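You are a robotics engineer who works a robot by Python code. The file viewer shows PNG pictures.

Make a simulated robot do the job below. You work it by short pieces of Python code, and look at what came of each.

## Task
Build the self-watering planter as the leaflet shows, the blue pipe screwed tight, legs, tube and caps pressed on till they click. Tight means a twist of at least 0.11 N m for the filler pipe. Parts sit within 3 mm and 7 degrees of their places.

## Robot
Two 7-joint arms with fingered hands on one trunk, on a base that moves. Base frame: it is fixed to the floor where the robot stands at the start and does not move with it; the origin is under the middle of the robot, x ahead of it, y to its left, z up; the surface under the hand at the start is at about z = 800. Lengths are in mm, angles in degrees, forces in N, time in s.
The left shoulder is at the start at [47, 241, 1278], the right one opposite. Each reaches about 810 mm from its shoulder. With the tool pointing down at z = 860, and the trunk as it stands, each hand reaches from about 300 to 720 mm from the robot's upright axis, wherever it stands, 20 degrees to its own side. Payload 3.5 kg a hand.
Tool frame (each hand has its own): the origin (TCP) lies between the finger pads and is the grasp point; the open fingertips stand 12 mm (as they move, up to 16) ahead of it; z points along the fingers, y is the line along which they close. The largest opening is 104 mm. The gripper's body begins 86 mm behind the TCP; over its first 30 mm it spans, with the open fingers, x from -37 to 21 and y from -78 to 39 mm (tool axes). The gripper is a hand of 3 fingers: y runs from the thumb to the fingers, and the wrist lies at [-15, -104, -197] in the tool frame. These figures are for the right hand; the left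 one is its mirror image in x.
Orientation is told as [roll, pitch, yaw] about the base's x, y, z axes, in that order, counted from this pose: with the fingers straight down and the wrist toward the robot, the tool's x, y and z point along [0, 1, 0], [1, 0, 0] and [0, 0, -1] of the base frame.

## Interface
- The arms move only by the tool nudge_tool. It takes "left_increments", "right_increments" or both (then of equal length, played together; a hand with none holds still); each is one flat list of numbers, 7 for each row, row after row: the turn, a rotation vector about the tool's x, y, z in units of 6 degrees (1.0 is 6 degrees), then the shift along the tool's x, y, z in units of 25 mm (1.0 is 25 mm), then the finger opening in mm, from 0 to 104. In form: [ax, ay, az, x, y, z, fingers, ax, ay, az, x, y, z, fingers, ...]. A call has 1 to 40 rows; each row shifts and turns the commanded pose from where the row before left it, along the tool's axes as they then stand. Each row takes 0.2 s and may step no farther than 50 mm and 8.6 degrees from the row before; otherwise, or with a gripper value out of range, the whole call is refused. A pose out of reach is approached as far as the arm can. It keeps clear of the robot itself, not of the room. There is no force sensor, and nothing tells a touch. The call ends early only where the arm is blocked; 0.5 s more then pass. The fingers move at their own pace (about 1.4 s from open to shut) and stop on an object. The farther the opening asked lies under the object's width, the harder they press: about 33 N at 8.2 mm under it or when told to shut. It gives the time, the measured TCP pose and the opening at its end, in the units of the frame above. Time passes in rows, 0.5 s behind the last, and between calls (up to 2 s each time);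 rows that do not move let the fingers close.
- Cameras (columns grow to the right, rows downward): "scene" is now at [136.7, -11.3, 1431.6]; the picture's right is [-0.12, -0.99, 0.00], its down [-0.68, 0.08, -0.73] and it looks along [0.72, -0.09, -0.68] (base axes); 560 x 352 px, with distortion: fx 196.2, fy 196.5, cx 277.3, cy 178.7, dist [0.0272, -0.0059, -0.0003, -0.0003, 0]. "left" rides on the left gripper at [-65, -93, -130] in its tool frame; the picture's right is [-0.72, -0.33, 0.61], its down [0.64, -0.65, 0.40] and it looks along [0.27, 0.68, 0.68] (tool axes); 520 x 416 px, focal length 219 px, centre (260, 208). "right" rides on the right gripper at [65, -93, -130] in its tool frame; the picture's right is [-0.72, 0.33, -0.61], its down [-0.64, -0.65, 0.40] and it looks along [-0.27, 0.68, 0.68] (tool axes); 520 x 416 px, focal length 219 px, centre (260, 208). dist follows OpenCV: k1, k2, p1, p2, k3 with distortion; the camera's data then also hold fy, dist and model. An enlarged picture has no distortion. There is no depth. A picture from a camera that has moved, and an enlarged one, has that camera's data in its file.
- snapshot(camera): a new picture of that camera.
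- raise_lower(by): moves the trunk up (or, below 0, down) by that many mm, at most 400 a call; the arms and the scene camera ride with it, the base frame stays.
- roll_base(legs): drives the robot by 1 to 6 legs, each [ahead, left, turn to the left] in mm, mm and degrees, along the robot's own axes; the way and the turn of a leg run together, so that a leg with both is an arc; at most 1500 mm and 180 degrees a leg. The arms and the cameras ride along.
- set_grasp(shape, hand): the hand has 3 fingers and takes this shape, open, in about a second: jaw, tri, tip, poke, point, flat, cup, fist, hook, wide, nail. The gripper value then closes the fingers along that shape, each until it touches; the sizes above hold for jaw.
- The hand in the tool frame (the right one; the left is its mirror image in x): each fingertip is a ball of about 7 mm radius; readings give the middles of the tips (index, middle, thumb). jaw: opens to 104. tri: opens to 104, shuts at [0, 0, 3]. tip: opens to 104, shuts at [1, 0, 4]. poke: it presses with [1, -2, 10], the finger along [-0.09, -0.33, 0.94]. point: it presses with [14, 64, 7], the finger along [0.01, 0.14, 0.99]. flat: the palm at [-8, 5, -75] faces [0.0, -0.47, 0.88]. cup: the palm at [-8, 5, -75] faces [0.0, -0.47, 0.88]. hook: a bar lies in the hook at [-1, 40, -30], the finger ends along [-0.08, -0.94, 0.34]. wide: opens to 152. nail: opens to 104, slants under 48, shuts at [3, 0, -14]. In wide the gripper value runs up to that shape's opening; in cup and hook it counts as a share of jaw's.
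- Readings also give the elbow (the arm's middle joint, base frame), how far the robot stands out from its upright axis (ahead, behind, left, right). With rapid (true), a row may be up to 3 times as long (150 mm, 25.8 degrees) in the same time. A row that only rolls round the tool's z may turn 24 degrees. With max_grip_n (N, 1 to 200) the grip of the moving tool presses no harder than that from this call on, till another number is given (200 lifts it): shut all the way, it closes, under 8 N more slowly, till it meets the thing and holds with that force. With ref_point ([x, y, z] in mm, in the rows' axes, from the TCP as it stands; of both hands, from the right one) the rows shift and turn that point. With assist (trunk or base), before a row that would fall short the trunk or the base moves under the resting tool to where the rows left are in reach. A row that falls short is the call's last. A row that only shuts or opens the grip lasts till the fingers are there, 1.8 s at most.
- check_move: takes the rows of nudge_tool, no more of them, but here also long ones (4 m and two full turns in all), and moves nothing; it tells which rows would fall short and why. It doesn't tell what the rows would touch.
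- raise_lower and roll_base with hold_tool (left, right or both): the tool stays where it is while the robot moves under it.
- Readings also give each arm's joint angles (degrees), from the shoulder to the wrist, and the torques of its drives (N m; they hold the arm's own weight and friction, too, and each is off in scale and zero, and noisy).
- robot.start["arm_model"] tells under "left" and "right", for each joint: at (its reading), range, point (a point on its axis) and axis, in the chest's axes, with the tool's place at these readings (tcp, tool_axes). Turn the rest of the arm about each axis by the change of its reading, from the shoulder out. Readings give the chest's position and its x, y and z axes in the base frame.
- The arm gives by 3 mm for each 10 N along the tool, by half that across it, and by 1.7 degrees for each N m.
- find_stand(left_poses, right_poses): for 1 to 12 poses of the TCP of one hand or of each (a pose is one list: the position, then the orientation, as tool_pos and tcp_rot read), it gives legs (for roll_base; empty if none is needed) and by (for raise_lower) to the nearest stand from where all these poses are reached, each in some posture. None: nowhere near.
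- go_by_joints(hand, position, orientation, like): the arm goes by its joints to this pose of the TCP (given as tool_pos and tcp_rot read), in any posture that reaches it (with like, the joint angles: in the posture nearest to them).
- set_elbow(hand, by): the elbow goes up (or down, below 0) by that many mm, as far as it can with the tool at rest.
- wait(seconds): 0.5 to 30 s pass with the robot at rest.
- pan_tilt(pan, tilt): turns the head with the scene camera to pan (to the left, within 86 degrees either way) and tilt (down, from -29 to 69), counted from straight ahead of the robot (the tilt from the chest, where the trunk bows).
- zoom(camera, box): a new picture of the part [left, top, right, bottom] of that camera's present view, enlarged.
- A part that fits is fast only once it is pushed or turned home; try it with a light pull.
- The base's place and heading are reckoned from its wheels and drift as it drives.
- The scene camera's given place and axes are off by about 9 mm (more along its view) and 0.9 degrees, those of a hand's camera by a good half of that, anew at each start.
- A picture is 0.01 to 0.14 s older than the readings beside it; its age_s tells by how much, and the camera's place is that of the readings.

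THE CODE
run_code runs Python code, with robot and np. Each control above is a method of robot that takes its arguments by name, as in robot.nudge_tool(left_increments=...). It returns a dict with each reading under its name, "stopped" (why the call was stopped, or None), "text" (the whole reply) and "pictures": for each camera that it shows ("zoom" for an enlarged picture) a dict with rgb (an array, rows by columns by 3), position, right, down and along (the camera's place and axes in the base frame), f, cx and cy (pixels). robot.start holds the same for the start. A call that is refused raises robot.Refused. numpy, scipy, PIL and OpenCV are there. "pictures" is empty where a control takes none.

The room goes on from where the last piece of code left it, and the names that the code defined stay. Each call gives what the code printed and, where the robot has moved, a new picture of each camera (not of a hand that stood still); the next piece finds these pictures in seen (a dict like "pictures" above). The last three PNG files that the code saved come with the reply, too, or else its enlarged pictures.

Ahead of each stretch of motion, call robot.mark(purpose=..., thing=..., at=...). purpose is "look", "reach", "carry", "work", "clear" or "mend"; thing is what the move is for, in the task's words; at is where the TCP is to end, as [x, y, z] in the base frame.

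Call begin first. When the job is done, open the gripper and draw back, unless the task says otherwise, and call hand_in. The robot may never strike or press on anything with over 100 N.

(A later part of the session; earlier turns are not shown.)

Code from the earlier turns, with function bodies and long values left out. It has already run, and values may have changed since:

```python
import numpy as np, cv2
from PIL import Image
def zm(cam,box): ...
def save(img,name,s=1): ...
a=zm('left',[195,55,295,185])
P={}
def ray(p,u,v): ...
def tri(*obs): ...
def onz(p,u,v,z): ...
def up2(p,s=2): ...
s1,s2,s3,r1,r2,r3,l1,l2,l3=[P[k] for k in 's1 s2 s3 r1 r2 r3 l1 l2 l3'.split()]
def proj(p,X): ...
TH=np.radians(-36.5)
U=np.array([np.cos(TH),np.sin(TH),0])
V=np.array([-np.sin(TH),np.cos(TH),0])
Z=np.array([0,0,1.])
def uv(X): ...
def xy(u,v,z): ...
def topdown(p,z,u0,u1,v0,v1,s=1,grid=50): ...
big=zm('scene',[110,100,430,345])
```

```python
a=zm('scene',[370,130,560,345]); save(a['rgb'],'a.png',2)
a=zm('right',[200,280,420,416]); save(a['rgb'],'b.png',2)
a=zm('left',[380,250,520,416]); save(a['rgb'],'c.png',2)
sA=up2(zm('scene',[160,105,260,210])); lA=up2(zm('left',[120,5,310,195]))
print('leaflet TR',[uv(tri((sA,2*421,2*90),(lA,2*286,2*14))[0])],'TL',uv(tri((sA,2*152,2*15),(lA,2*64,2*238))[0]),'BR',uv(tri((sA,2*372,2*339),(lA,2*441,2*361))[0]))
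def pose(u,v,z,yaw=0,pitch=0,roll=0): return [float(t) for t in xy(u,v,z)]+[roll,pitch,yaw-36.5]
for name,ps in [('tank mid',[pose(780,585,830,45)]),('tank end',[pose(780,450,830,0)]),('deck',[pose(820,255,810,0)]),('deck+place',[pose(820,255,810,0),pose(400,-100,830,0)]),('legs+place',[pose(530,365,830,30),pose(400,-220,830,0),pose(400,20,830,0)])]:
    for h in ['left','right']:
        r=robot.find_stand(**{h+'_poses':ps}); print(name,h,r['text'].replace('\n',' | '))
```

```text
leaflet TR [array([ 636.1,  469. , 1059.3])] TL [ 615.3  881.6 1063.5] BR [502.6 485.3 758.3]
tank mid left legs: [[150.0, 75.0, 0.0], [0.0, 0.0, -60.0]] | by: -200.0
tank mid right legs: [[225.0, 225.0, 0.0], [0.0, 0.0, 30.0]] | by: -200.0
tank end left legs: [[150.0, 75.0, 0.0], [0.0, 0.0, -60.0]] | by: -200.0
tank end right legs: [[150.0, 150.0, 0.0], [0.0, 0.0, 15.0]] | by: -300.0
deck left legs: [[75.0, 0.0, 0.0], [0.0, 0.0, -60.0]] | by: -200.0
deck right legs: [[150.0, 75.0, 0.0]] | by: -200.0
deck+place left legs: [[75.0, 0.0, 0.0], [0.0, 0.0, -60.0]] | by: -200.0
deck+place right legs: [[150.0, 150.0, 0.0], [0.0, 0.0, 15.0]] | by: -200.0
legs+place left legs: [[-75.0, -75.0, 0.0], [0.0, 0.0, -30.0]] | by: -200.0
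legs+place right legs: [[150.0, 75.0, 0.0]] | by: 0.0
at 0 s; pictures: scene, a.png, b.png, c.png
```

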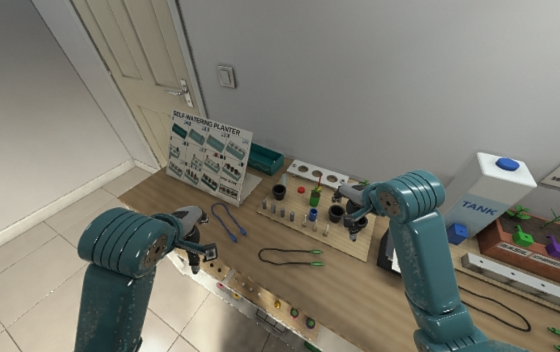

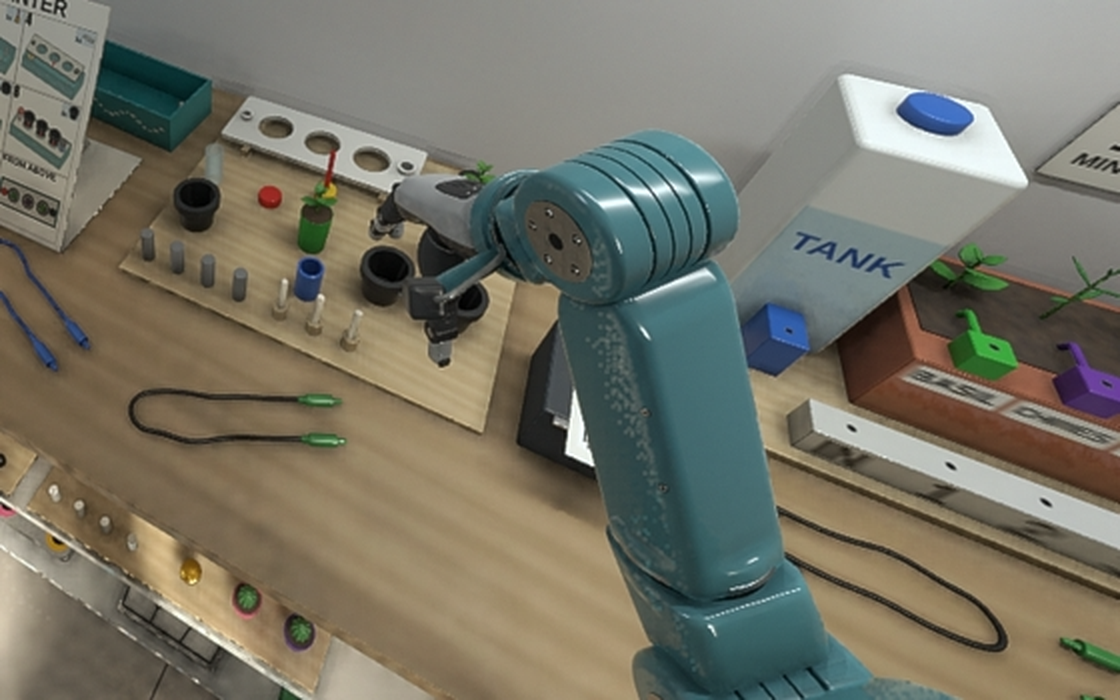

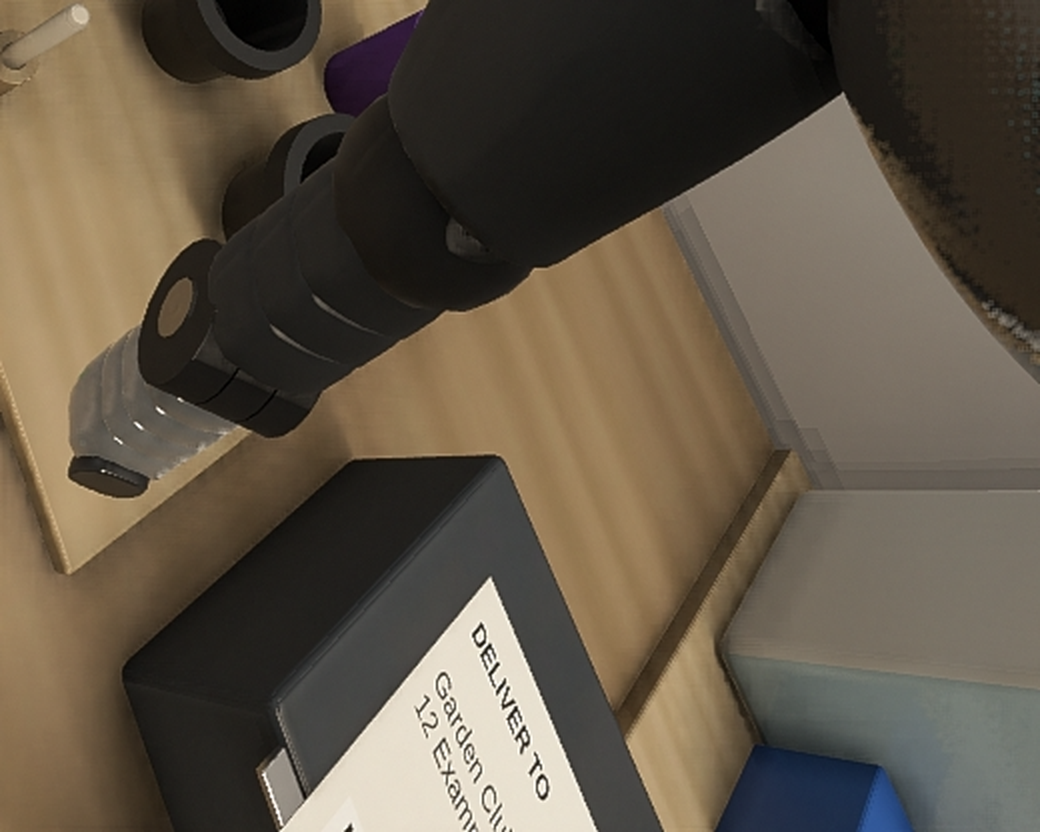

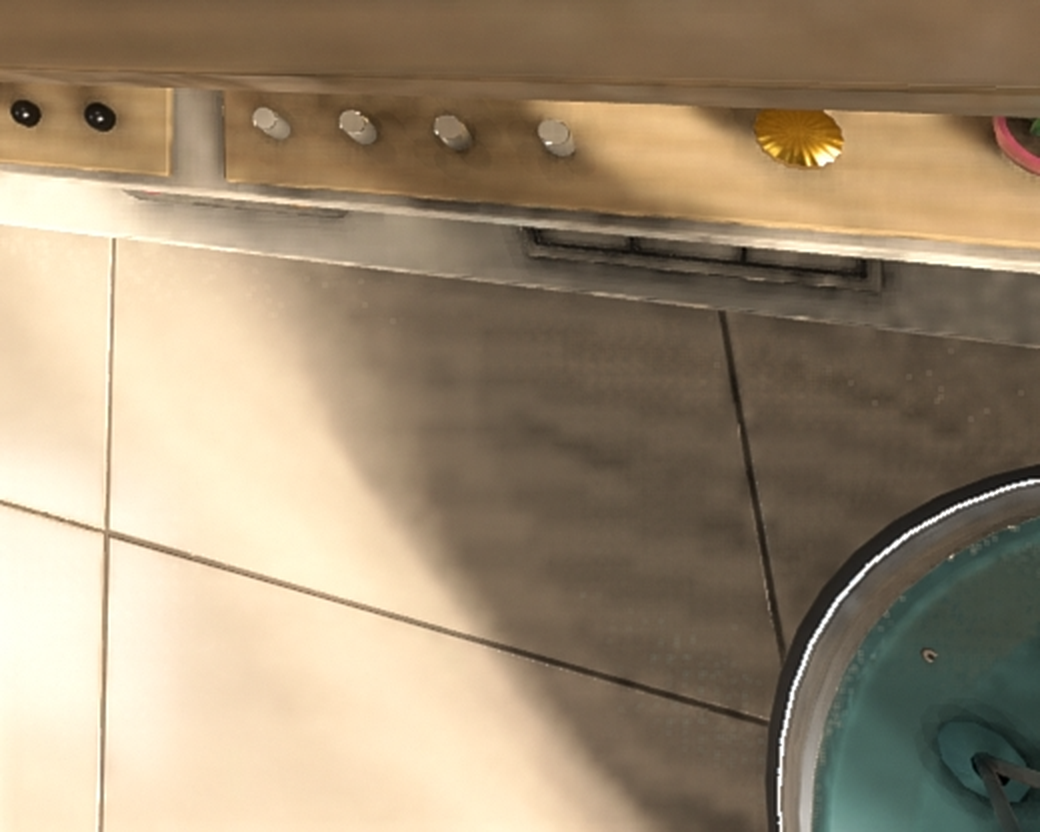

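```python
from scipy.spatial.transform import Rotation as Rot, Slerp
from scipy.optimize import least_squares
R0=np.array([[0,1,0],[1,0,0],[0,0,-1.]]).T
def Rrpy(rpy): return Rot.from_euler('xyz',rpy,degrees=True).as_matrix()@R0
def rpyR(R): return Rot.from_matrix(R@R0.T).as_euler('xyz',degrees=True)
AM=robot.start['arm_model']
def fk(h,q,chest):
    m=AM[h]; R=np.eye(3); t=np.zeros(3); pts=[]
    for i in range(7):
        p=np.array(m['point'][i]); a=np.array(m['axis'][i]); a=a/np.linalg.norm(a)
        pts.append(R@p+t)
        Ri=Rot.from_rotvec(a*np.radians(q[i]-m['at'][i])).as_matrix()
        t=t+R@(p-Ri@p); R=R@Ri
    cp,cR=chest
    return cp+cR@(R@np.array(m['tcp'])+t), cR@R@np.array(m['tool_axes']).T, [cp+cR@p for p in pts]
def chest_of(r): return np.array(r['chest position']),np.array(r['chest axes']).T
S=robot.start
for h in ['left','right']:
    p,R,pts=fk(h,S[h+'_joint angles'],chest_of(S)); print(h,p.round(1),rpyR(R).round(2),np.round(pts,0).tolist())
def rows_to(p,R,p1,R1,g,step=45,ang=8):
    n=int(max(1,np.ceil(np.linalg.norm(p1-p)/step),np.ceil(np.degrees(Rot.from_matrix(R.T@R1).magnitude())/ang)))
    rv=Rot.from_matrix(R.T@R1).as_rotvec()/n; out=[]; Rc=R.copy()
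    for i in range(n):
        out+=list(np.degrees(rv)/6)+list(Rc.T@(p1-p)/n/25)+[g]; Rc=Rc@Rot.from_rotvec(rv).as_matrix()
    return [float(x) for x in out]
p=np.array(S['right_tool_pos']);R=Rrpy(S['right_tcp_rot'])
for x in [650,700,740,780,820,860,900,950,1000]:
    r=robot.check_move(right_increments=rows_to(p,R,np.array([x,-240,820.]),R0,100,step=2000,ang=200)); print(x,r['text'].replace('\n',' | '))
```

```text
left [ 386.3  136.6 1013.4] [ 0.05  0.05 -0.06] [[48.0, 173.0, 1279.0], [48.0, 240.0, 1279.0], [70.0, 252.0, 1192.0], [148.0, 267.0, 994.0], [207.0, 226.0, 1053.0], [282.0, 152.0, 1211.0], [315.0, 152.0, 1167.0]]
right [ 417.3 -222.1 1003.8] [ 0.04 -0.05  0.06] [[48.0, -174.0, 1279.0], [48.0, -241.0, 1279.0], [65.0, -261.0, 1192.0], [135.0, -305.0, 996.0], [208.0, -285.0, 1050.0], [313.0, -237.0, 1201.0], [346.0, -237.0, 1157.0]]
650 every row is in reach | right fingertips at the last pose, as now bent (base frame): [[708.0, -234.0, 817.0], [709.0, -251.0, 816.0], [591.0, -240.0, 818.0]]
700 right hand would fall short: row 1 (row 1: the arm is stretched; short by 24.0 mm and 0.0 degrees; the last pose is in reach with the trunk moved by -150.0 mm; with assist the robot looks for a place from which the rows are in reach) | right fingertips at the last pose, as now bent (base frame): [[758.0, -234.0, 817.0], [759.0, -251.0, 816.0], [641.0, -240.0, 818.0]]
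740 right hand would fall short: row 1 (row 1: the arm is stretched; short by 61.0 mm and 0.0 degrees; the last pose is in reach with the trunk moved by -200.0 mm; with assist the robot looks for a place from which the rows are in reach) | right fingertips at the last pose, as now bent (base frame): [[798.0, -234.0, 817.0], [799.0, -251.0, 816.0], [681.0, -240.0, 818.0]]
780 right hand would fall short: row 1 (row 1: the arm is stretched; short by 98.0 mm and 0.0 degrees; the last pose is in reach with the trunk moved by -300.0 mm; with assist the robot looks for a place from which the rows are in reach) | right fingertips at the last pose, as now bent (base frame): [[838.0, -234.0, 817.0], [839.0, -251.0, 816.0], [721.0, -240.0, 818.0]]
820 right hand would fall short: row 1 (row 1: the arm is stretched; short by 134.0 mm and 0.0 degrees; the last pose is in reach with the trunk moved by -300.0 mm; with assist the robot looks for a place from which the rows are in reach) | right fingertips at the last pose, as now bent (base frame): [[878.0, -234.0, 818.0], [879.0, -251.0, 817.0], [761.0, -240.0, 818.0]]
860 right hand would fall short: row 1 (row 1: the arm is stretched; short by 173.0 mm and 0.0 degrees; no clear posture reaches the last pose from here; it does with the base 100.0 mm ahead and 0.0 to the left and the trunk moved by -300.0; with assist the robot looks for a place from which the rows are in reach) | right fingertips at the last pose, as now bent (base frame): [[918.0, -234.0, 818.0], [919.0, -251.0, 817.0], [801.0, -240.0, 818.0]]
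900 right hand would fall short: row 1 (row 1: the arm is stretched; short by 209.0 mm and 0.0 degrees; no clear posture reaches the last pose from here; it does with the base 200.0 mm ahead and 0.0 to the left and the trunk moved by -150.0; with assist the robot looks for a place from which the rows are in reach) | right fingertips at the last pose, as now bent (base frame): [[958.0, -234.0, 818.0], [959.0, -251.0, 817.0], [841.0, -240.0, 818.0]]
950 right hand would fall short: row 1 (row 1: the arm is stretched; short by 257.0 mm and 0.0 degrees; no clear posture reaches the last pose from here; it does with the base 200.0 mm ahead and 0.0 to the left and the trunk moved by -300.0; with assist the robot looks for a place from which the rows are in reach) | right fingertips at the last pose, as now bent (base frame): [[1008.0, -234.0, 818.0], [1009.0, -251.0, 817.0], [891.0, -240.0, 819.0]]
1000 right hand would fall short: row 1 (row 1: the arm is stretched; short by 304.0 mm and 0.0 degrees; no clear posture reaches the last pose from here; it does with the base 300.0 mm ahead and 0.0 to the left and the trunk moved by -150.0; with assist the robot looks for a place from which the rows are in reach) | right fingertips at the last pose, as now bent (base frame): [[1058.0, -234.0, 818.0], [1059.0, -251.0, 817.0], [941.0, -240.0, 819.0]]
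at 0 s; pictures: scene
```

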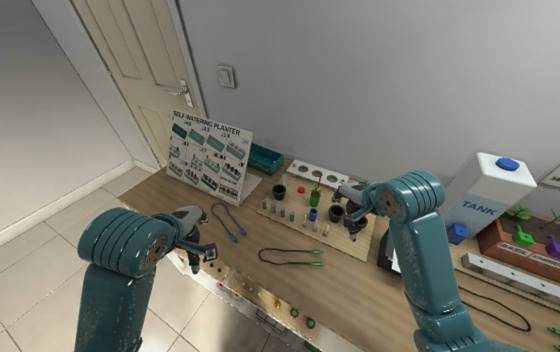

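```python
for v in [0,100,200,300]:
  for u in [860,900,940,980]:
    r=robot.find_stand(left_poses=[pose(u,v+240,900,0)],right_poses=[pose(u,v-240,900,0)])
    L=r.get('legs'); 
    if L: 
        t=np.array([L[0][0],L[0][1],0.]); print(v,u,L,r.get('by'),uv(t))
    else: print(v,u,r['text'])
L0=robot.start['pictures']['left']
im=up2(L0); img=im['rgb'].copy()
for z,c in [(100,(255,0,0)),(200,(0,255,0)),(300,(0,0,255))]:
    th=np.linspace(0,2*np.pi,200); X=np.stack([240*np.cos(th),240*np.sin(th),0*th+z],1)
    X=X[(X-im['position'])@im['along']>100]
    for q in proj(im,X): cv2.circle(img,(int(q[0]),int(q[1])),1,c,-1)
    X=np.array([xy(270,v,z) for v in np.arange(0,800,10)])
    for q in proj(im,X): cv2.circle(img,(int(q[0]),int(q[1])),1,c,-1)
save(img,'a.png')
a=zm('scene',[160,195,240,280]); save(a['rgb'],'b.png',2)
a=zm('left',[150,150,330,380]); save(a['rgb'],'c.png',2)
```

```text
0 860 legs: None
by: None
0 900 legs: None
by: None
0 940 legs: None
by: None
0 980 legs: None
by: None
100 860 legs: None
by: None
100 900 legs: None
by: None
100 940 legs: None
by: None
100 980 legs: None
by: None
200 860 legs: None
by: None
200 900 legs: None
by: None
200 940 legs: None
by: None
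200 980 legs: None
by: None
300 860 legs: None
by: None
300 900 legs: None
by: None
300 940 legs: None
by: None
300 980 legs: None
by: None
at 0 s; pictures: scene, a.png, b.png, c.png
```

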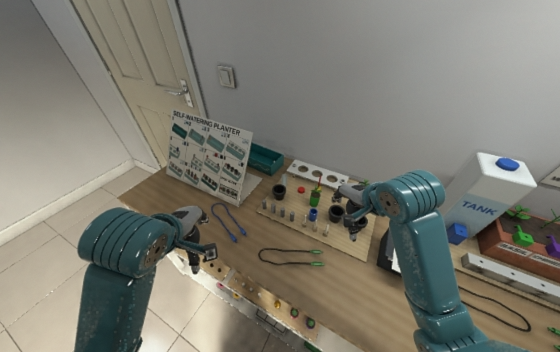

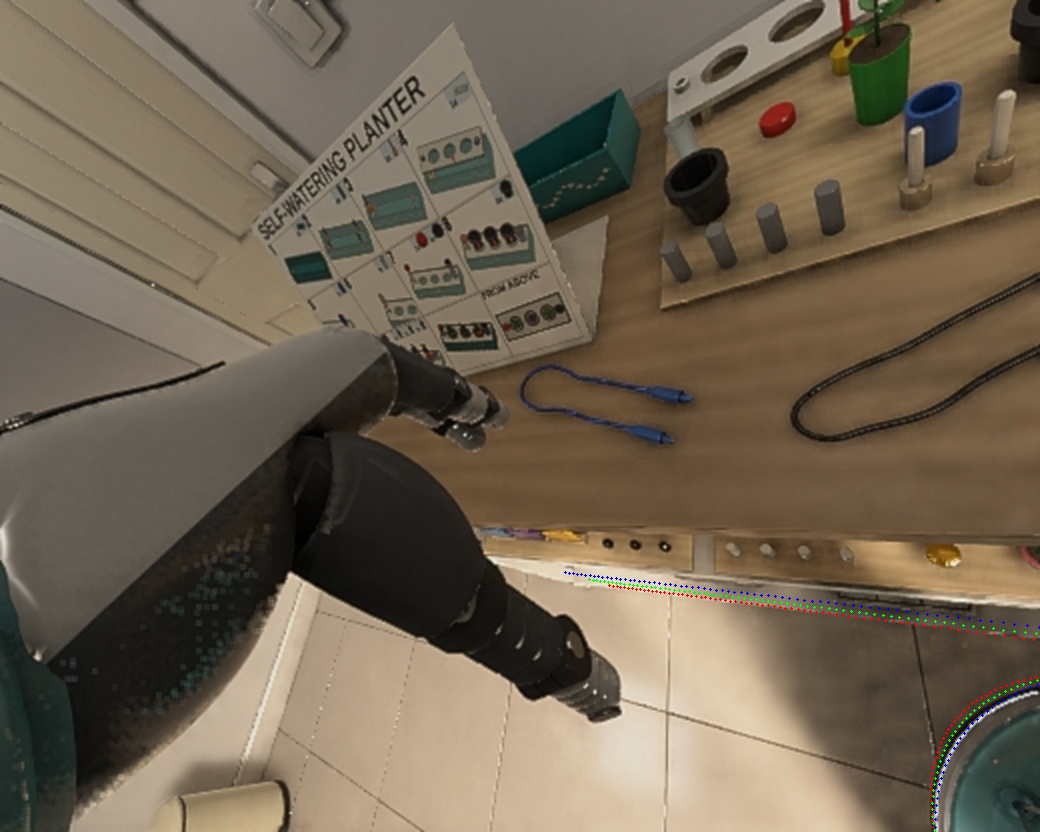

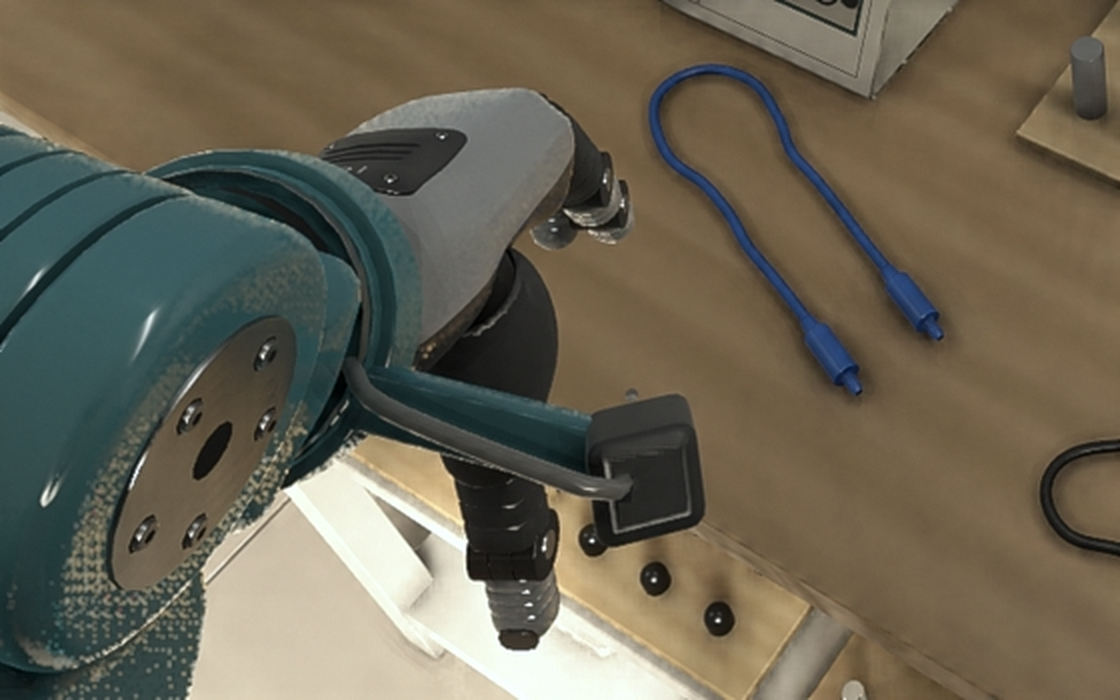

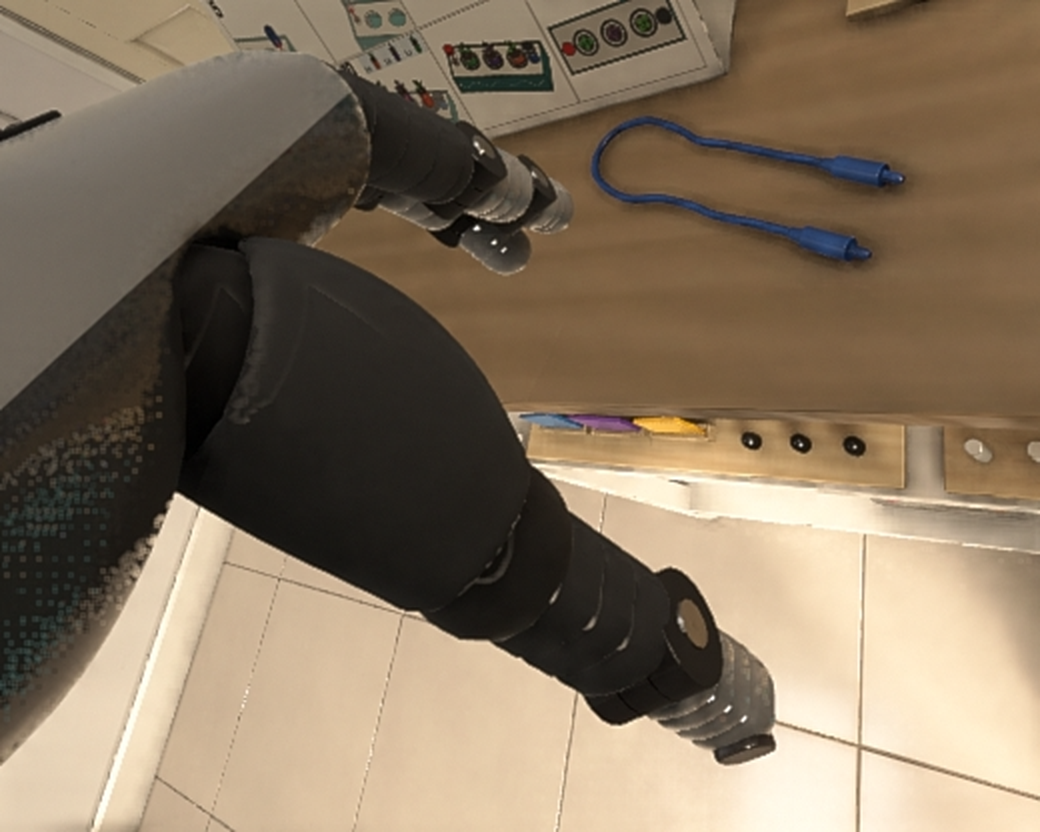

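```python
import time
def mosaic(cam,box,k):
    W,H=(560,350) if cam=='scene' else (520,416)
    tw,th=W/k*0.94,H/k*0.94
    nx=int(np.ceil((box[2]-box[0])/tw)); ny=int(np.ceil((box[3]-box[1])/th))
    tiles=[]
    IW,IH=(560,352) if cam=='scene' else (520,416)
    for j in range(ny):
        for i in range(nx):
            cx=box[0]+(box[2]-box[0])*(i+.5)/nx; cy=box[1]+(box[3]-box[1])*(j+.5)/ny
            cx=np.clip(cx,W/k/2,IW-W/k/2); cy=np.clip(cy,H/k/2,IH-H/k/2)
            tiles.append(zm(cam,[cx-W/k/2,cy-H/k/2,cx+W/k/2,cy+H/k/2]))
    f=float(np.median([t['f'] for t in tiles]))
    x0=min(-t['cx']/t['f'] for t in tiles); x1=max((W-t['cx'])/t['f'] for t in tiles)
    y0=min(-t['cy']/t['f'] for t in tiles); y1=max((H-t['cy'])/t['f'] for t in tiles)
    cx=-x0*f; cy=-y0*f; w=int((x1-x0)*f); h=int((y1-y0)*f)
    acc=np.zeros((h,w,3),np.float32); wt=np.zeros((h,w),np.float32)
    wy=np.minimum(np.arange(H)+.5,H-np.arange(H)-.5); wx=np.minimum(np.arange(W)+.5,W-np.arange(W)-.5)
    w0=np.clip(np.minimum(wy[:,None],wx[None,:])-1.5,0,10).astype(np.float32)
    for t in tiles:
        s=f/t['f']; M=np.array([[s,0,cx+s*(.5-t['cx'])-.5],[0,s,cy+s*(.5-t['cy'])-.5]])
        ww=cv2.warpAffine(w0,M,(w,h)); acc+=cv2.warpAffine(t['rgb'].astype(np.float32),M,(w,h),flags=cv2.INTER_CUBIC,borderMode=cv2.BORDER_REPLICATE)*ww[...,None]; wt+=ww
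    t=tiles[0]
    return dict(rgb=np.clip(acc/np.maximum(wt,1e-6)[...,None],0,255).astype(np.uint8),f=f,cx=cx,cy=cy,position=t['position'],right=t['right'],down=t['down'],along=t['along'],cam=cam)
t0=time.time()
VW={}
VW['s0']=mosaic('scene',[125,105,385,280],5); print(time.time()-t0)
VW['l0']=mosaic('left',[115,0,520,270],3.5); print(time.time()-t0)
VW['r0']=mosaic('right',[0,0,330,370],3.5); print(time.time()-t0)
for k in VW: VW[k]['stand']=0; print(k,VW[k]['rgb'].shape,VW[k]['f'],VW[k]['position']); save(VW[k]['rgb'],k+'.png')
```

```text
6.752403974533081
12.835110664367676
21.77622079849243
s0 (931, 1421, 3) 985.0 [ 136.7  -11.3 1431.6]
l0 (995, 1441, 3) 766.0 [ 292.6   72.7 1143.4]
r0 (1340, 1222, 3) 765.9 [ 323.6 -157.2 1133.5]
at 0 s; pictures: s0.png, l0.png, r0.png
```

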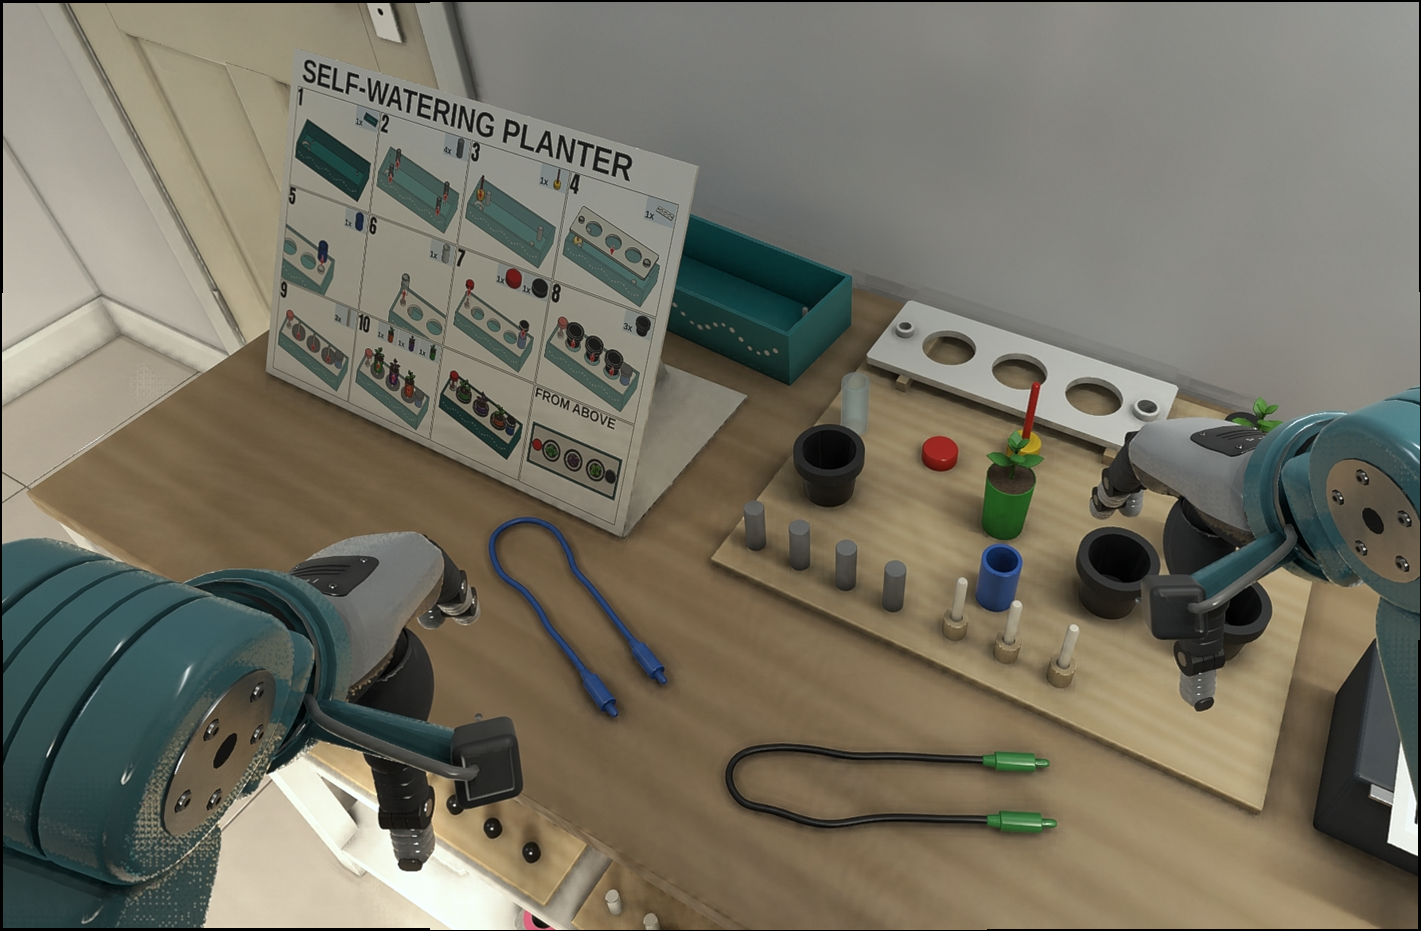

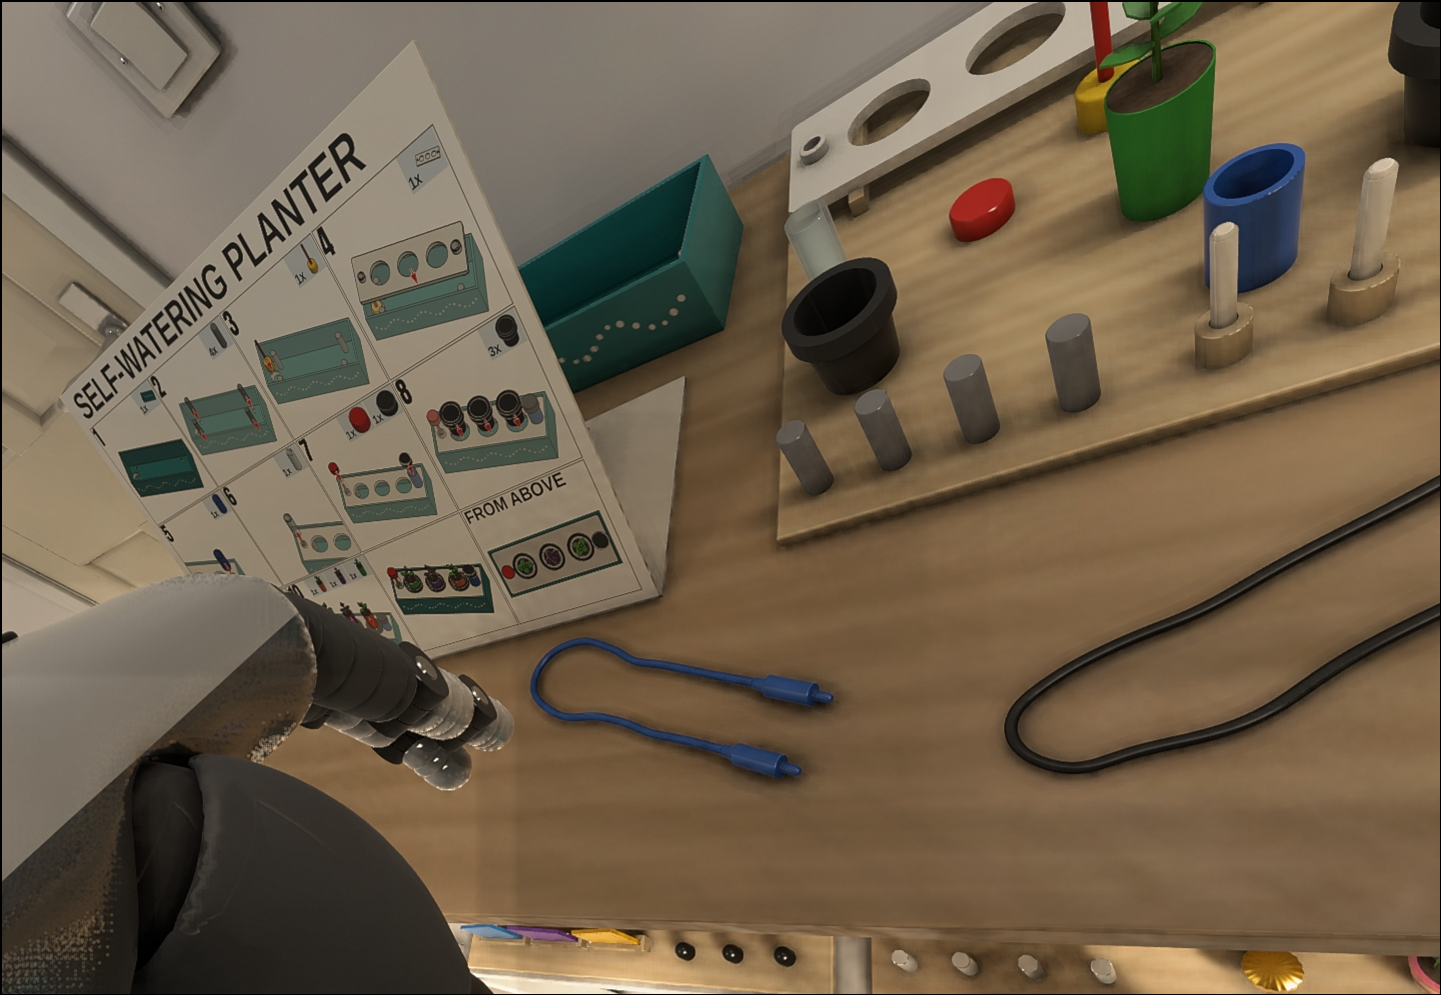

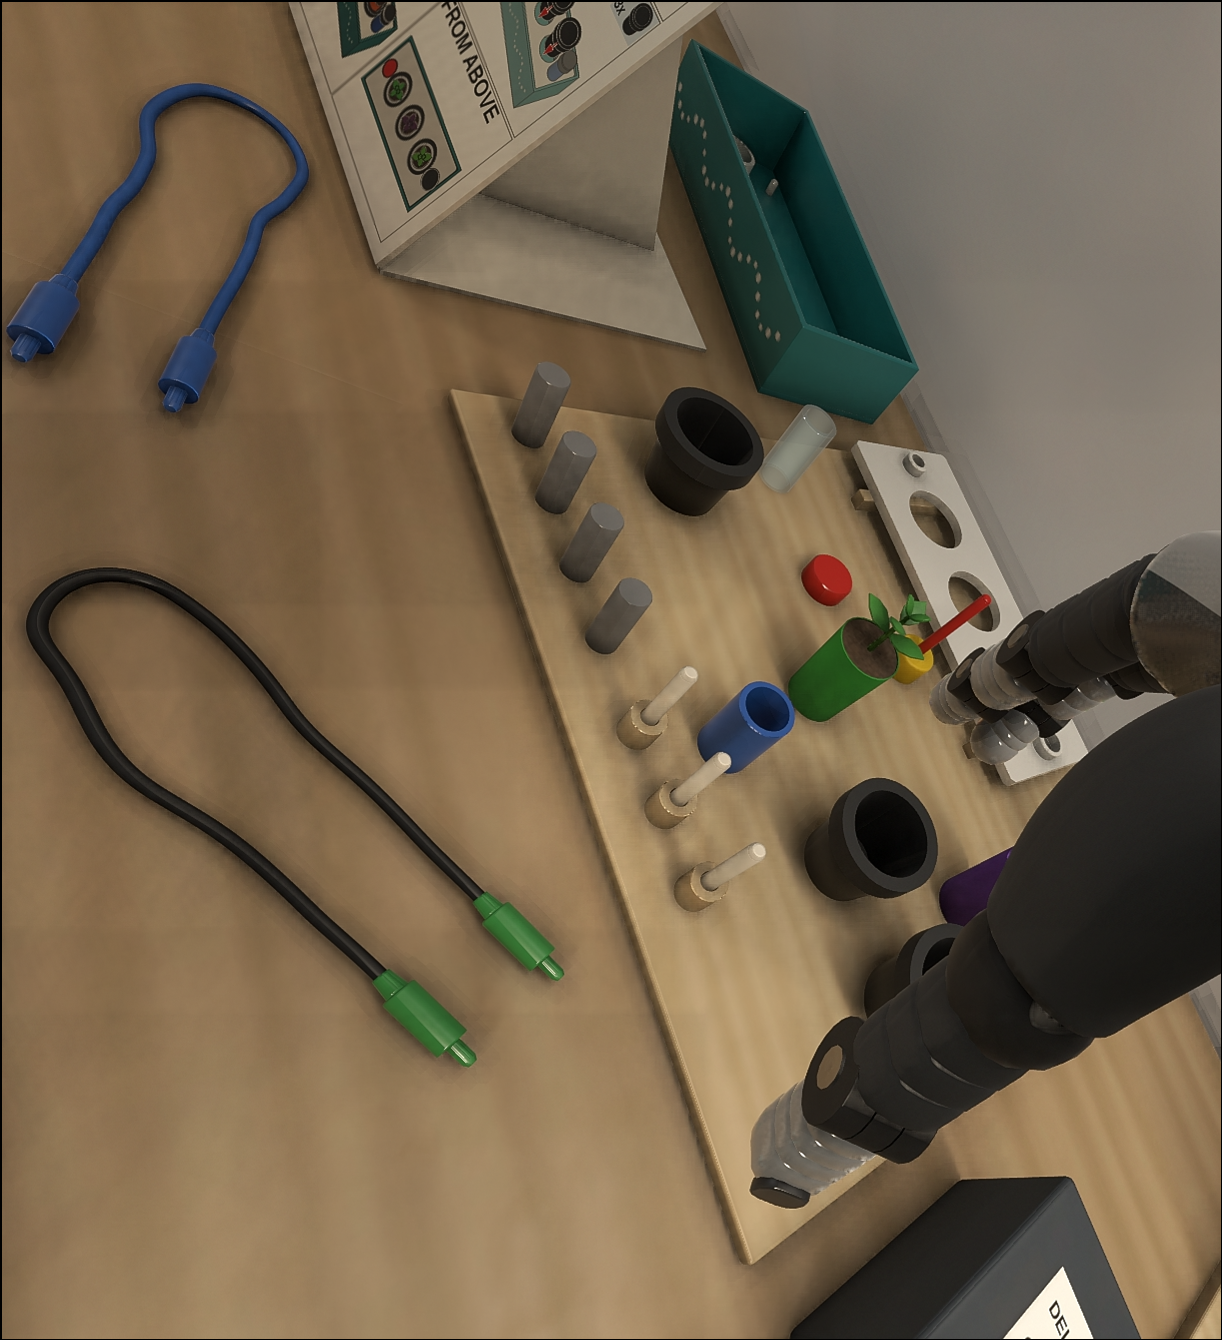

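```python
CAL={'scene':np.zeros(6),'left':np.zeros(6),'right':np.zeros(6)}; STAND={0:np.zeros(3)}; CUR=0
def cor(p,cal=None,stand=None):
    cal=CAL if cal is None else cal; stand=STAND if stand is None else stand
    c=cal[p['cam']]; R=np.stack([p['right'],p['down'],p['along']],1); u_,_,vt=np.linalg.svd(R); R=u_@vt
    o=p['position']+R@c[:3]; R=R@Rot.from_rotvec(np.radians(c[3:])).as_matrix()
    s=stand[p['stand']]; Rs=Rot.from_euler('z',s[2],degrees=True).as_matrix()
    o=Rs@o+np.array([s[0],s[1],0]); R=Rs@R
    q=dict(p); q.update(position=o,right=R[:,0],down=R[:,1],along=R[:,2]); return q
def rays(p,q):
    q=np.asarray(q,float); d=p['along']+((q[...,0:1]-p['cx'])/p['f'])*p['right']+((q[...,1:2]-p['cy'])/p['f'])*p['down']; return d
def leafX(q,pl,cal=None,stand=None):
    s=cor(VW['s0'],cal,stand); a,b=np.radians(pl[:2]); n=np.array([np.cos(b)*np.cos(a),np.cos(b)*np.sin(a),np.sin(b)])
    d=rays(s,q); t=(pl[2]-n@s['position'])/(d@n); return s['position']+t[...,None]*d
PL=np.array([-36.5,-27,0.]); PL[2]=np.array([np.cos(np.radians(27))*U[0],np.cos(np.radians(27))*U[1],-np.sin(np.radians(27))])@xy(485,600,790)
LC=np.array([[296,49],[697,166],[622,530],[266,372]],np.float32); CW,CH=820,600
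Hc=cv2.getPerspectiveTransform(np.array([[0,0],[CW,0],[CW,CH],[0,CH]],np.float32),LC)
def hom(H,q): q=np.asarray(q,float); r=np.concatenate([q,np.ones(q.shape[:-1]+(1,))],-1)@H.T; return r[...,:2]/r[...,2:]
gx,gy=np.meshgrid(np.arange(CW)+.5,np.arange(CH)+.5); GQ=np.stack([gx,gy],-1)
def warpH(p,H):
    q=(hom(H,GQ)-.5).astype(np.float32); return cv2.remap(cv2.cvtColor(p['rgb'],cv2.COLOR_RGB2GRAY),q[...,0],q[...,1],cv2.INTER_CUBIC)
def norm(g):
    g=cv2.GaussianBlur(g.astype(np.float32),(0,0),1.2); m=cv2.GaussianBlur(g,(0,0),10); return np.clip(128+(g-m)/(m+10)*200,0,255).astype(np.uint8)
TEMPL=norm(warpH(VW['s0'],Hc)); FE=cv2.goodFeaturesToTrack(TEMPL,250,0.03,20,mask=np.pad(np.ones((CH-50,CW-50),np.uint8),25))[:,0]
LOBS={}
def leafmatch(k):
    p=cor(VW[k]); c=np.array([[0,0],[CW,0],[CW,CH],[0,CH],[CW/2,CH/2],[CW*.8,CH*.8],[CW*.2,CH*.8],[CW*.8,CH*.2]],float)
    X=leafX(hom(Hc,c),PL); Rm=np.stack([p['right'],p['down'],p['along']]); K=np.array([[p['f'],0,p['cx']],[0,p['f'],p['cy']],[0,0,1]])
    Y=(X-p['position'])@Rm.T@K.T; A=[]
    for (a,b),y in zip(c,Y): A+=[np.r_[0,0,0,-y[2]*np.r_[a,b,1],y[1]*np.r_[a,b,1]],np.r_[y[2]*np.r_[a,b,1],0,0,0,-y[0]*np.r_[a,b,1]]]
    H=np.linalg.svd(np.array(A))[2][-1].reshape(3,3)
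    for it,(sr,th) in enumerate([(70,4),(12,1.5),(4,0.8)]):
        w=norm(warpH(p,H)); src=[];dst=[]; r=20 if it==0 else 16
        for x,y in FE.astype(int):
            t=TEMPL[y-r:y+r+1,x-r:x+r+1]; x0,y0=max(0,x-r-sr),max(0,y-r-sr); ww=w[y0:y+r+sr+1,x0:x+r+sr+1]
            m=cv2.matchTemplate(ww,t,cv2.TM_CCOEFF_NORMED); j,i=np.unravel_index(m.argmax(),m.shape)
            if m[j,i]>(.7 if it==0 else .85) and 0<i<m.shape[1]-1 and 0<j<m.shape[0]-1:
                dx=.5*(m[j,i-1]-m[j,i+1])/(m[j,i-1]-2*m[j,i]+m[j,i+1]); dy=.5*(m[j-1,i]-m[j+1,i])/(m[j-1,i]-2*m[j,i]+m[j+1,i])
                src.append([x+.5,y+.5]); dst.append([x0+i+r+dx+.5,y0+j+r+dy+.5])
        if len(src)<8: print(k,'no leaflet match',len(src)); return
        src=np.array(src);dst=np.array(dst); H2,m=cv2.findHomography(src,dst,cv2.RANSAC,th); m=m[:,0]>0
        obs=hom(H,dst[m]); H=H@H2
    LOBS[k]=(hom(Hc,src[m]),obs); print(k,'leaflet pts',m.sum(),'rms',np.sqrt(((hom(H,src[m])-obs)**2).mean()).round(2))
leafmatch('l0'); leafmatch('r0')
for k,p in P.items(): p['cam']={'s':'scene','r':'right','l':'left'}[k[0]]; p['stand']=0; VW['z'+k]=p
OBS={
'leg1':[('zs2',228,224),('zr1',284,110),('zl1',267,686)],'leg2':[('zs2',325,267),('zr1',331,237),('zl1',393,638)],
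'leg3':[('zs2',426,310),('zr1',382,369),('zl1',539,583)],'leg4':[('zs2',531,355),('zr1',435,507),('zl1',706,520)],
'wick1':[('zs2',675,381),('zr2',264,193),('zl2',575,497)],'wick2':[('zs2',792,432),('zr2',321,340),('zl2',912,362)],
'pipe':[('zs2',760,337),('zr2',396,255),('zl2',636,376)],'red':[('zs2',628,97),('zr1',791,477),('zl1',568,318)],
'pot1':[('zs2',389,97),('zr1',577,213),('zl1',343,477)],
'tFRt':[('zs1',518,338),('zr3',459,523),('zl1',91,412)],'tBRt':[('zs1',654,210),('zr3',654,597),('zl1',134,245)],
'tFRb':[('zs1',521,445),('zr3',384,636),('zl1',159,521)],'tBRb':[('zs1',652,317),('zr3',576,690),('zl1',191,358)],
'boss1':[('zs1',768,318),('zr1',949,268),('zl1',300,230)],'lbase':[('zs1',429,466),('zr3',292,565),('zl1',98,597)],
'boardFL':[('s0',712,555),('r0',453,390),('l0',779,538)],'boardFR':[('s0',1263,807),('r0',751,1259)],
'plugB1':[('s0',664,682),('r0',172,406),('l0',829,698)],'plugB2':[('s0',616,715),('r0',20,355),('l0',797,771)],
'plugG1':[('s0',1046,763),('r0',557,974)],'plugG2':[('s0',1054,823),('r0',468,1059)]}
SAMEZ=[['leg1','leg2','leg3','leg4'],['tFRb','tBRb'],['boardFL','boardFR'],['plugB1','plugB2','plugG1','plugG2'],['tFRt','tBRt']]
VERT=[('tFRt','tFRb'),('tBRt','tBRb')]
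PT={}; EXTRA=[]
def BA(verbose=True):
    global PL
    names=list(OBS); st=[s for s in STAND if s!=CUR]
    for n in names:
        if n not in PT: PT[n]=tri(*[(cor(VW[k]),u,v) for k,u,v in OBS[n]])[0]
    x0=np.concatenate([CAL['scene'],CAL['left'],CAL['right'],PL]+[STAND[s] for s in st]+[PT[n] for n in names])
    def unp(x):
        cal={'scene':x[:6],'left':x[6:12],'right':x[12:18]}; sd={CUR:np.zeros(3)}
        for i,s in enumerate(st): sd[s]=x[21+3*i:24+3*i]
        o=21+3*len(st); return cal,x[18:21],sd,{n:x[o+3*i:o+3*i+3] for i,n in enumerate(names)}
    used=set(LOBS)|{k for n in names for k,_,_ in OBS[n]}
    def res(x,rep=False):
        cal,pl,sd,pt=unp(x); C={k:cor(VW[k],cal,sd) for k in used}; r=[]
        r+=[cal['scene']/[6,6,9,.6,.6,.6],cal['left']/[3.5,3.5,5,.35,.35,.35],cal['right']/[3.5,3.5,5,.35,.35,.35]]+[sd[s]/[30,30,2] for s in st]
        for k,(a,b) in LOBS.items():
            X=leafX(a,pl,cal,sd); p=C[k]; e=(proj(p,X)-b)*(((X-p['position'])@p['along'])/p['f'])[:,None]
            r.append(e.ravel()/0.15*np.sqrt(6/len(a)))
            if rep: print(k,'leaf mean',e.mean(0).round(2),'rms',np.sqrt((e**2).mean()).round(2))
        for n in names:
            es=[]
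            for k,u,v in OBS[n]:
                p=C[k]; e=(proj(p,pt[n])-[u,v])*((pt[n]-p['position'])@p['along'])/p['f']; r.append(e/0.5); es.append(round(float(np.linalg.norm(e)),1))
            if rep: print(n,uv(pt[n]),es)
        for g in SAMEZ: z=np.array([pt[n][2] for n in g]); r.append((z-z.mean())/.3)
        for a,b in VERT: r.append((pt[a]-pt[b])[:2]/.3)
        for f in EXTRA: r.append(f(cal,sd,pt))
        return np.concatenate(r)
    s=least_squares(res,x0,loss='soft_l1',f_scale=2,x_scale='jac',max_nfev=60)
    cal,pl,sd,pt=unp(s.x); CAL.update(cal); STAND.update(sd); PT.update(pt); PL=pl
    cov=np.sqrt(np.diag(np.linalg.inv(s.jac.T@s.jac)))
    if verbose: res(s.x,True)
    for i,k in enumerate(['scene','left','right']): print(k,CAL[k].round(2),'+-',cov[6*i:6*i+6].round(2))
    print('plane',PL.round(2),'stands',{k:v.round(2) for k,v in STAND.items()})
BA()
```

```text
l0 leaflet pts 213 rms 0.06
r0 leaflet pts 30 rms 0.06
l0 leaf mean [0.01 0.01] rms 0.07
r0 leaf mean [-0.02 -0.  ] rms 0.09
leg1 [513.5 354.7 854.2] [0.4, 0.2, 0.3]
leg2 [513.7 315.1 854.1] [0.1, 0.0, 0.1]
leg3 [514.2 275.5 854.2] [0.1, 0.2, 0.2]
leg4 [514.7 235.9 854.1] [0.3, 0.4, 0.3]
wick1 [514.9 186.  871.9] [0.4, 0.1, 0.2]
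wick2 [515.8 146.6 871.1] [0.2, 0.2, 0.1]
pipe [558.  171.6 855. ] [0.4, 0.3, 0.1]
red [666.5 265.6 822.7] [0.8, 0.6, 0.3]
pot1 [588.2 330.  860.5] [2.0, 0.3, 1.3]
tFRt [694.9 431.1 861.6] [0.8, 0.4, 1.5]
tBRt [800.8 422.  861.4] [0.3, 0.1, 0.7]
tFRb [695.  430.9 800.6] [0.4, 0.3, 0.2]
tBRb [800.9 421.9 800.7] [0.6, 0.8, 0.1]
boss1 [785.7 356.5 835.5] [0.4, 0.5, 0.1]
lbase [661.8 457.8 802. ] [0.7, 0.7, 0.1]
boardFL [485.1 378.2 810.4] [2.0, 0.4, 0.7]
boardFR [489.5 -36.6 810.4] [0.7, 0.7]
plugB1 [379.8 348.9 808.6] [0.8, 0.3, 0.3]
plugB2 [342.7 363.3 808.7] [0.8, 0.4, 0.5]
plugG1 [452.5  93.  808.6] [0.3, 0.3]
plugG2 [416.9  75.4 808.7] [0.1, 0.1]
scene [-0.8   1.59 -0.24 -0.3   0.05  0.45] +- [3.   3.4  6.38 0.24 0.23 0.2 ]
left [ 0.41 -7.46  0.09 -0.23  0.13  0.01] +- [2.64 3.73 3.68 0.23 0.21 0.21]
right [-5.12  0.37 -4.15  0.66  0.24  0.08] +- [3.38 2.79 3.96 0.24 0.21 0.2 ]
plane [-36.12 -30.24   1.44] stands {0: array([0., 0., 0.])}
at 0 s; pictures: none, as the robot has not moved
```

```python
def setTH(t):
    global TH,U,V
    TH=np.radians(t); U=np.array([np.cos(TH),np.sin(TH),0]); V=np.array([-np.sin(TH),np.cos(TH),0])
setTH(-36.0)
s0,l0,r0=[cor(VW[k]) for k in ['s0','l0','r0']]
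print('bench front edge',[uv(onz(l0,*q,800.5)) for q in [(500,915),(1000,926),(1400,935)]],uv(onz(s0,30,492,800.5)),uv(onz(s0,720,915,800.5)),'left edge',uv(onz(s0,265,335,800.5)))
print('bench back edge',[uv(onz(s0,*q,800.5)) for q in [(860,287),(895,300),(1190,402),(1225,414)]],uv(onz(l0,740,188,800.5)),uv(onz(l0,780,160,800.5)),uv(onz(r0,715,15,800.5)))
print('leaflet',[uv(x) for x in leafX(LC,PL)])
print('tank top',{n:uv(onz(r0,*q,861.5)) for n,q in dict(FL=(694,40),BL=(808,111),FR=(804,326),BR=(918,369)).items()})
print('strut',uv(onz(r0,654,249,803)),uv(onz(r0,480,194,803)))
print('blue cable',uv(onz(s0,490,550,803)),uv(onz(s0,520,518,803)),uv(onz(s0,498,530,803)))
save(topdown(s0,800.5,230,900,-100,950,1.2),'a.png')
```

```text
bench front edge [array([275.8, 541.8, 800.5]), array([276.3, 282.6, 800.5]), array([276.4, 177.1, 800.5])] [277.  926.2 800.5] [273.8 229.2 800.5] left edge [513.5 924.  800.5]
bench back edge [array([865.4, 435.5, 800.5]), array([862.7, 393.6, 800.5]), array([853.4,  88.4, 800.5]), array([852.5,  56.6, 800.5])] [855.8 420.7 800.5] [860.9 388.1 800.5] [854.8 908.8 800.5]
leaflet [array([ 623.7,  867.7, 1064.2]), array([ 623.2,  450.6, 1064.8]), array([476. , 451.6, 812.2]), array([473.2, 869.8, 805.9])]
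tank top {'FL': array([721.8, 699.1, 861.5]), 'BL': array([826.2, 688.3, 861.5]), 'FR': array([698.5, 424.9, 861.5]), 'BR': array([803.4, 414.6, 861.5])}
strut [656.1 535.8 803. ] [544.  533.9 803. ]
blue cable [414.9 537.7 803. ] [451.6 538.6 803. ] [433.5 546.  803. ]
at 0 s; pictures: a.png
```

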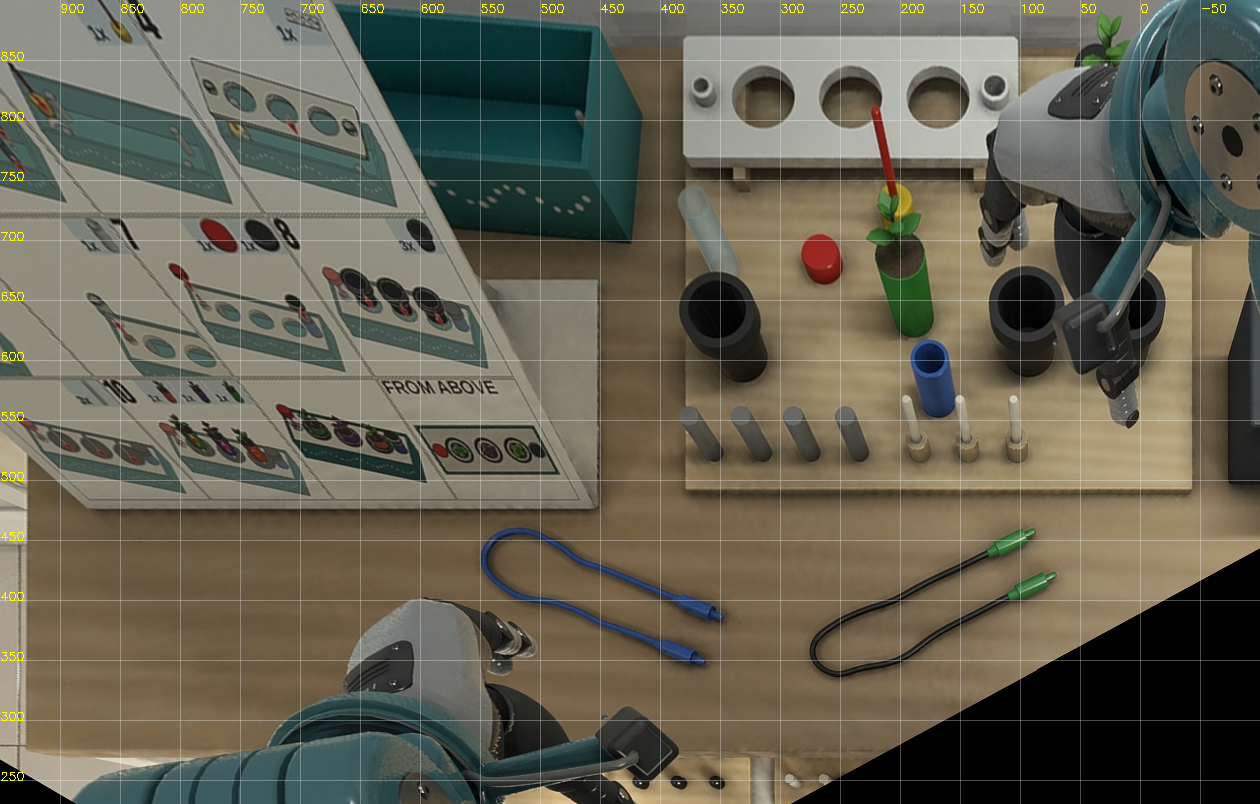

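```python
def show(r):
    print({k:r[k] for k in ['stopped','time','left_tool_pos','left_tcp_rot','right_tool_pos','right_tcp_rot','right_width','right_elbow','robot x, y, heading','chest position'] if k in r})
t=8*U+410*V
robot.mark(purpose='reach',thing='tank',at=[float(t[0]+447),float(t[1]-154),1003.])
r=robot.roll_base(legs=[[float(t[0]),float(t[1]),0],[0,0,9]]); show(r)
r=robot.pan_tilt(pan=-28,tilt=48); print(r['text']); LAST=r
```

```text
{'stopped': None, 'time': 3.4, 'left_tool_pos': [605.8, 521.4, 1013.0], 'left_tcp_rot': [0.1, 0.0, 8.9], 'right_tool_pos': [691.9, 173.6, 1004.2], 'right_tcp_rot': [0.0, 0.0, 8.9], 'right_width': 103.7, 'right_elbow': [424.2, 44.0, 997.4], 'robot x, y, heading': [245.1, 329.2, 8.8], 'chest position': [272.2, 331.7, 1279.4]}
time: 4.7
left_tool_pos: [606.1, 521.8, 1012.9]
left_tcp_rot: [0.1, 0.0, 8.9]
left_width: 103.2
left_shape: jaw
left_fingertips: [[-5.6, 58.1, 3.5], [10.5, 59.0, 3.6], [-0.2, -59.2, 2.6]]
left_joint angles: [18.9, 7.6, -26.4, 138.6, -3.8, -115.2, 25.5]
left_joint torques: [7.09, -1.39, 0.41, 3.78, -0.31, 0.57, 0.11]
left_elbow: [349.2, 611.0, 992.9]
right_tool_pos: [692.2, 174.1, 1004.2]
right_tcp_rot: [0.0, 0.0, 8.9]
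right_width: 103.7
right_shape: jaw
right_fingertips: [[5.8, 57.6, 3.5], [-10.8, 58.8, 4.8], [-0.4, -59.1, 2.6]]
right_joint angles: [16.0, 13.0, -7.6, 134.9, 8.8, -107.5, 15.2]
right_joint torques: [5.99, 1.84, 0.31, 3.89, -0.16, 0.53, -0.02]
right_elbow: [424.2, 44.0, 997.4]
trunk travel left (down, up): [-374.0, 380.0]
robot x, y, heading: [245.1, 329.2, 8.8]
stands out: [493.0, 240.0, 335.0, 362.0]
chest position: [272.5, 332.1, 1279.3]
chest axes: [[0.985, 0.1548, -0.076], [-0.1552, 0.9879, 0.0], [0.0751, 0.0118, 0.9971]]
head pan, tilt: [-27.9, 47.9]
at 5 s; pictures: scene, right, left
```

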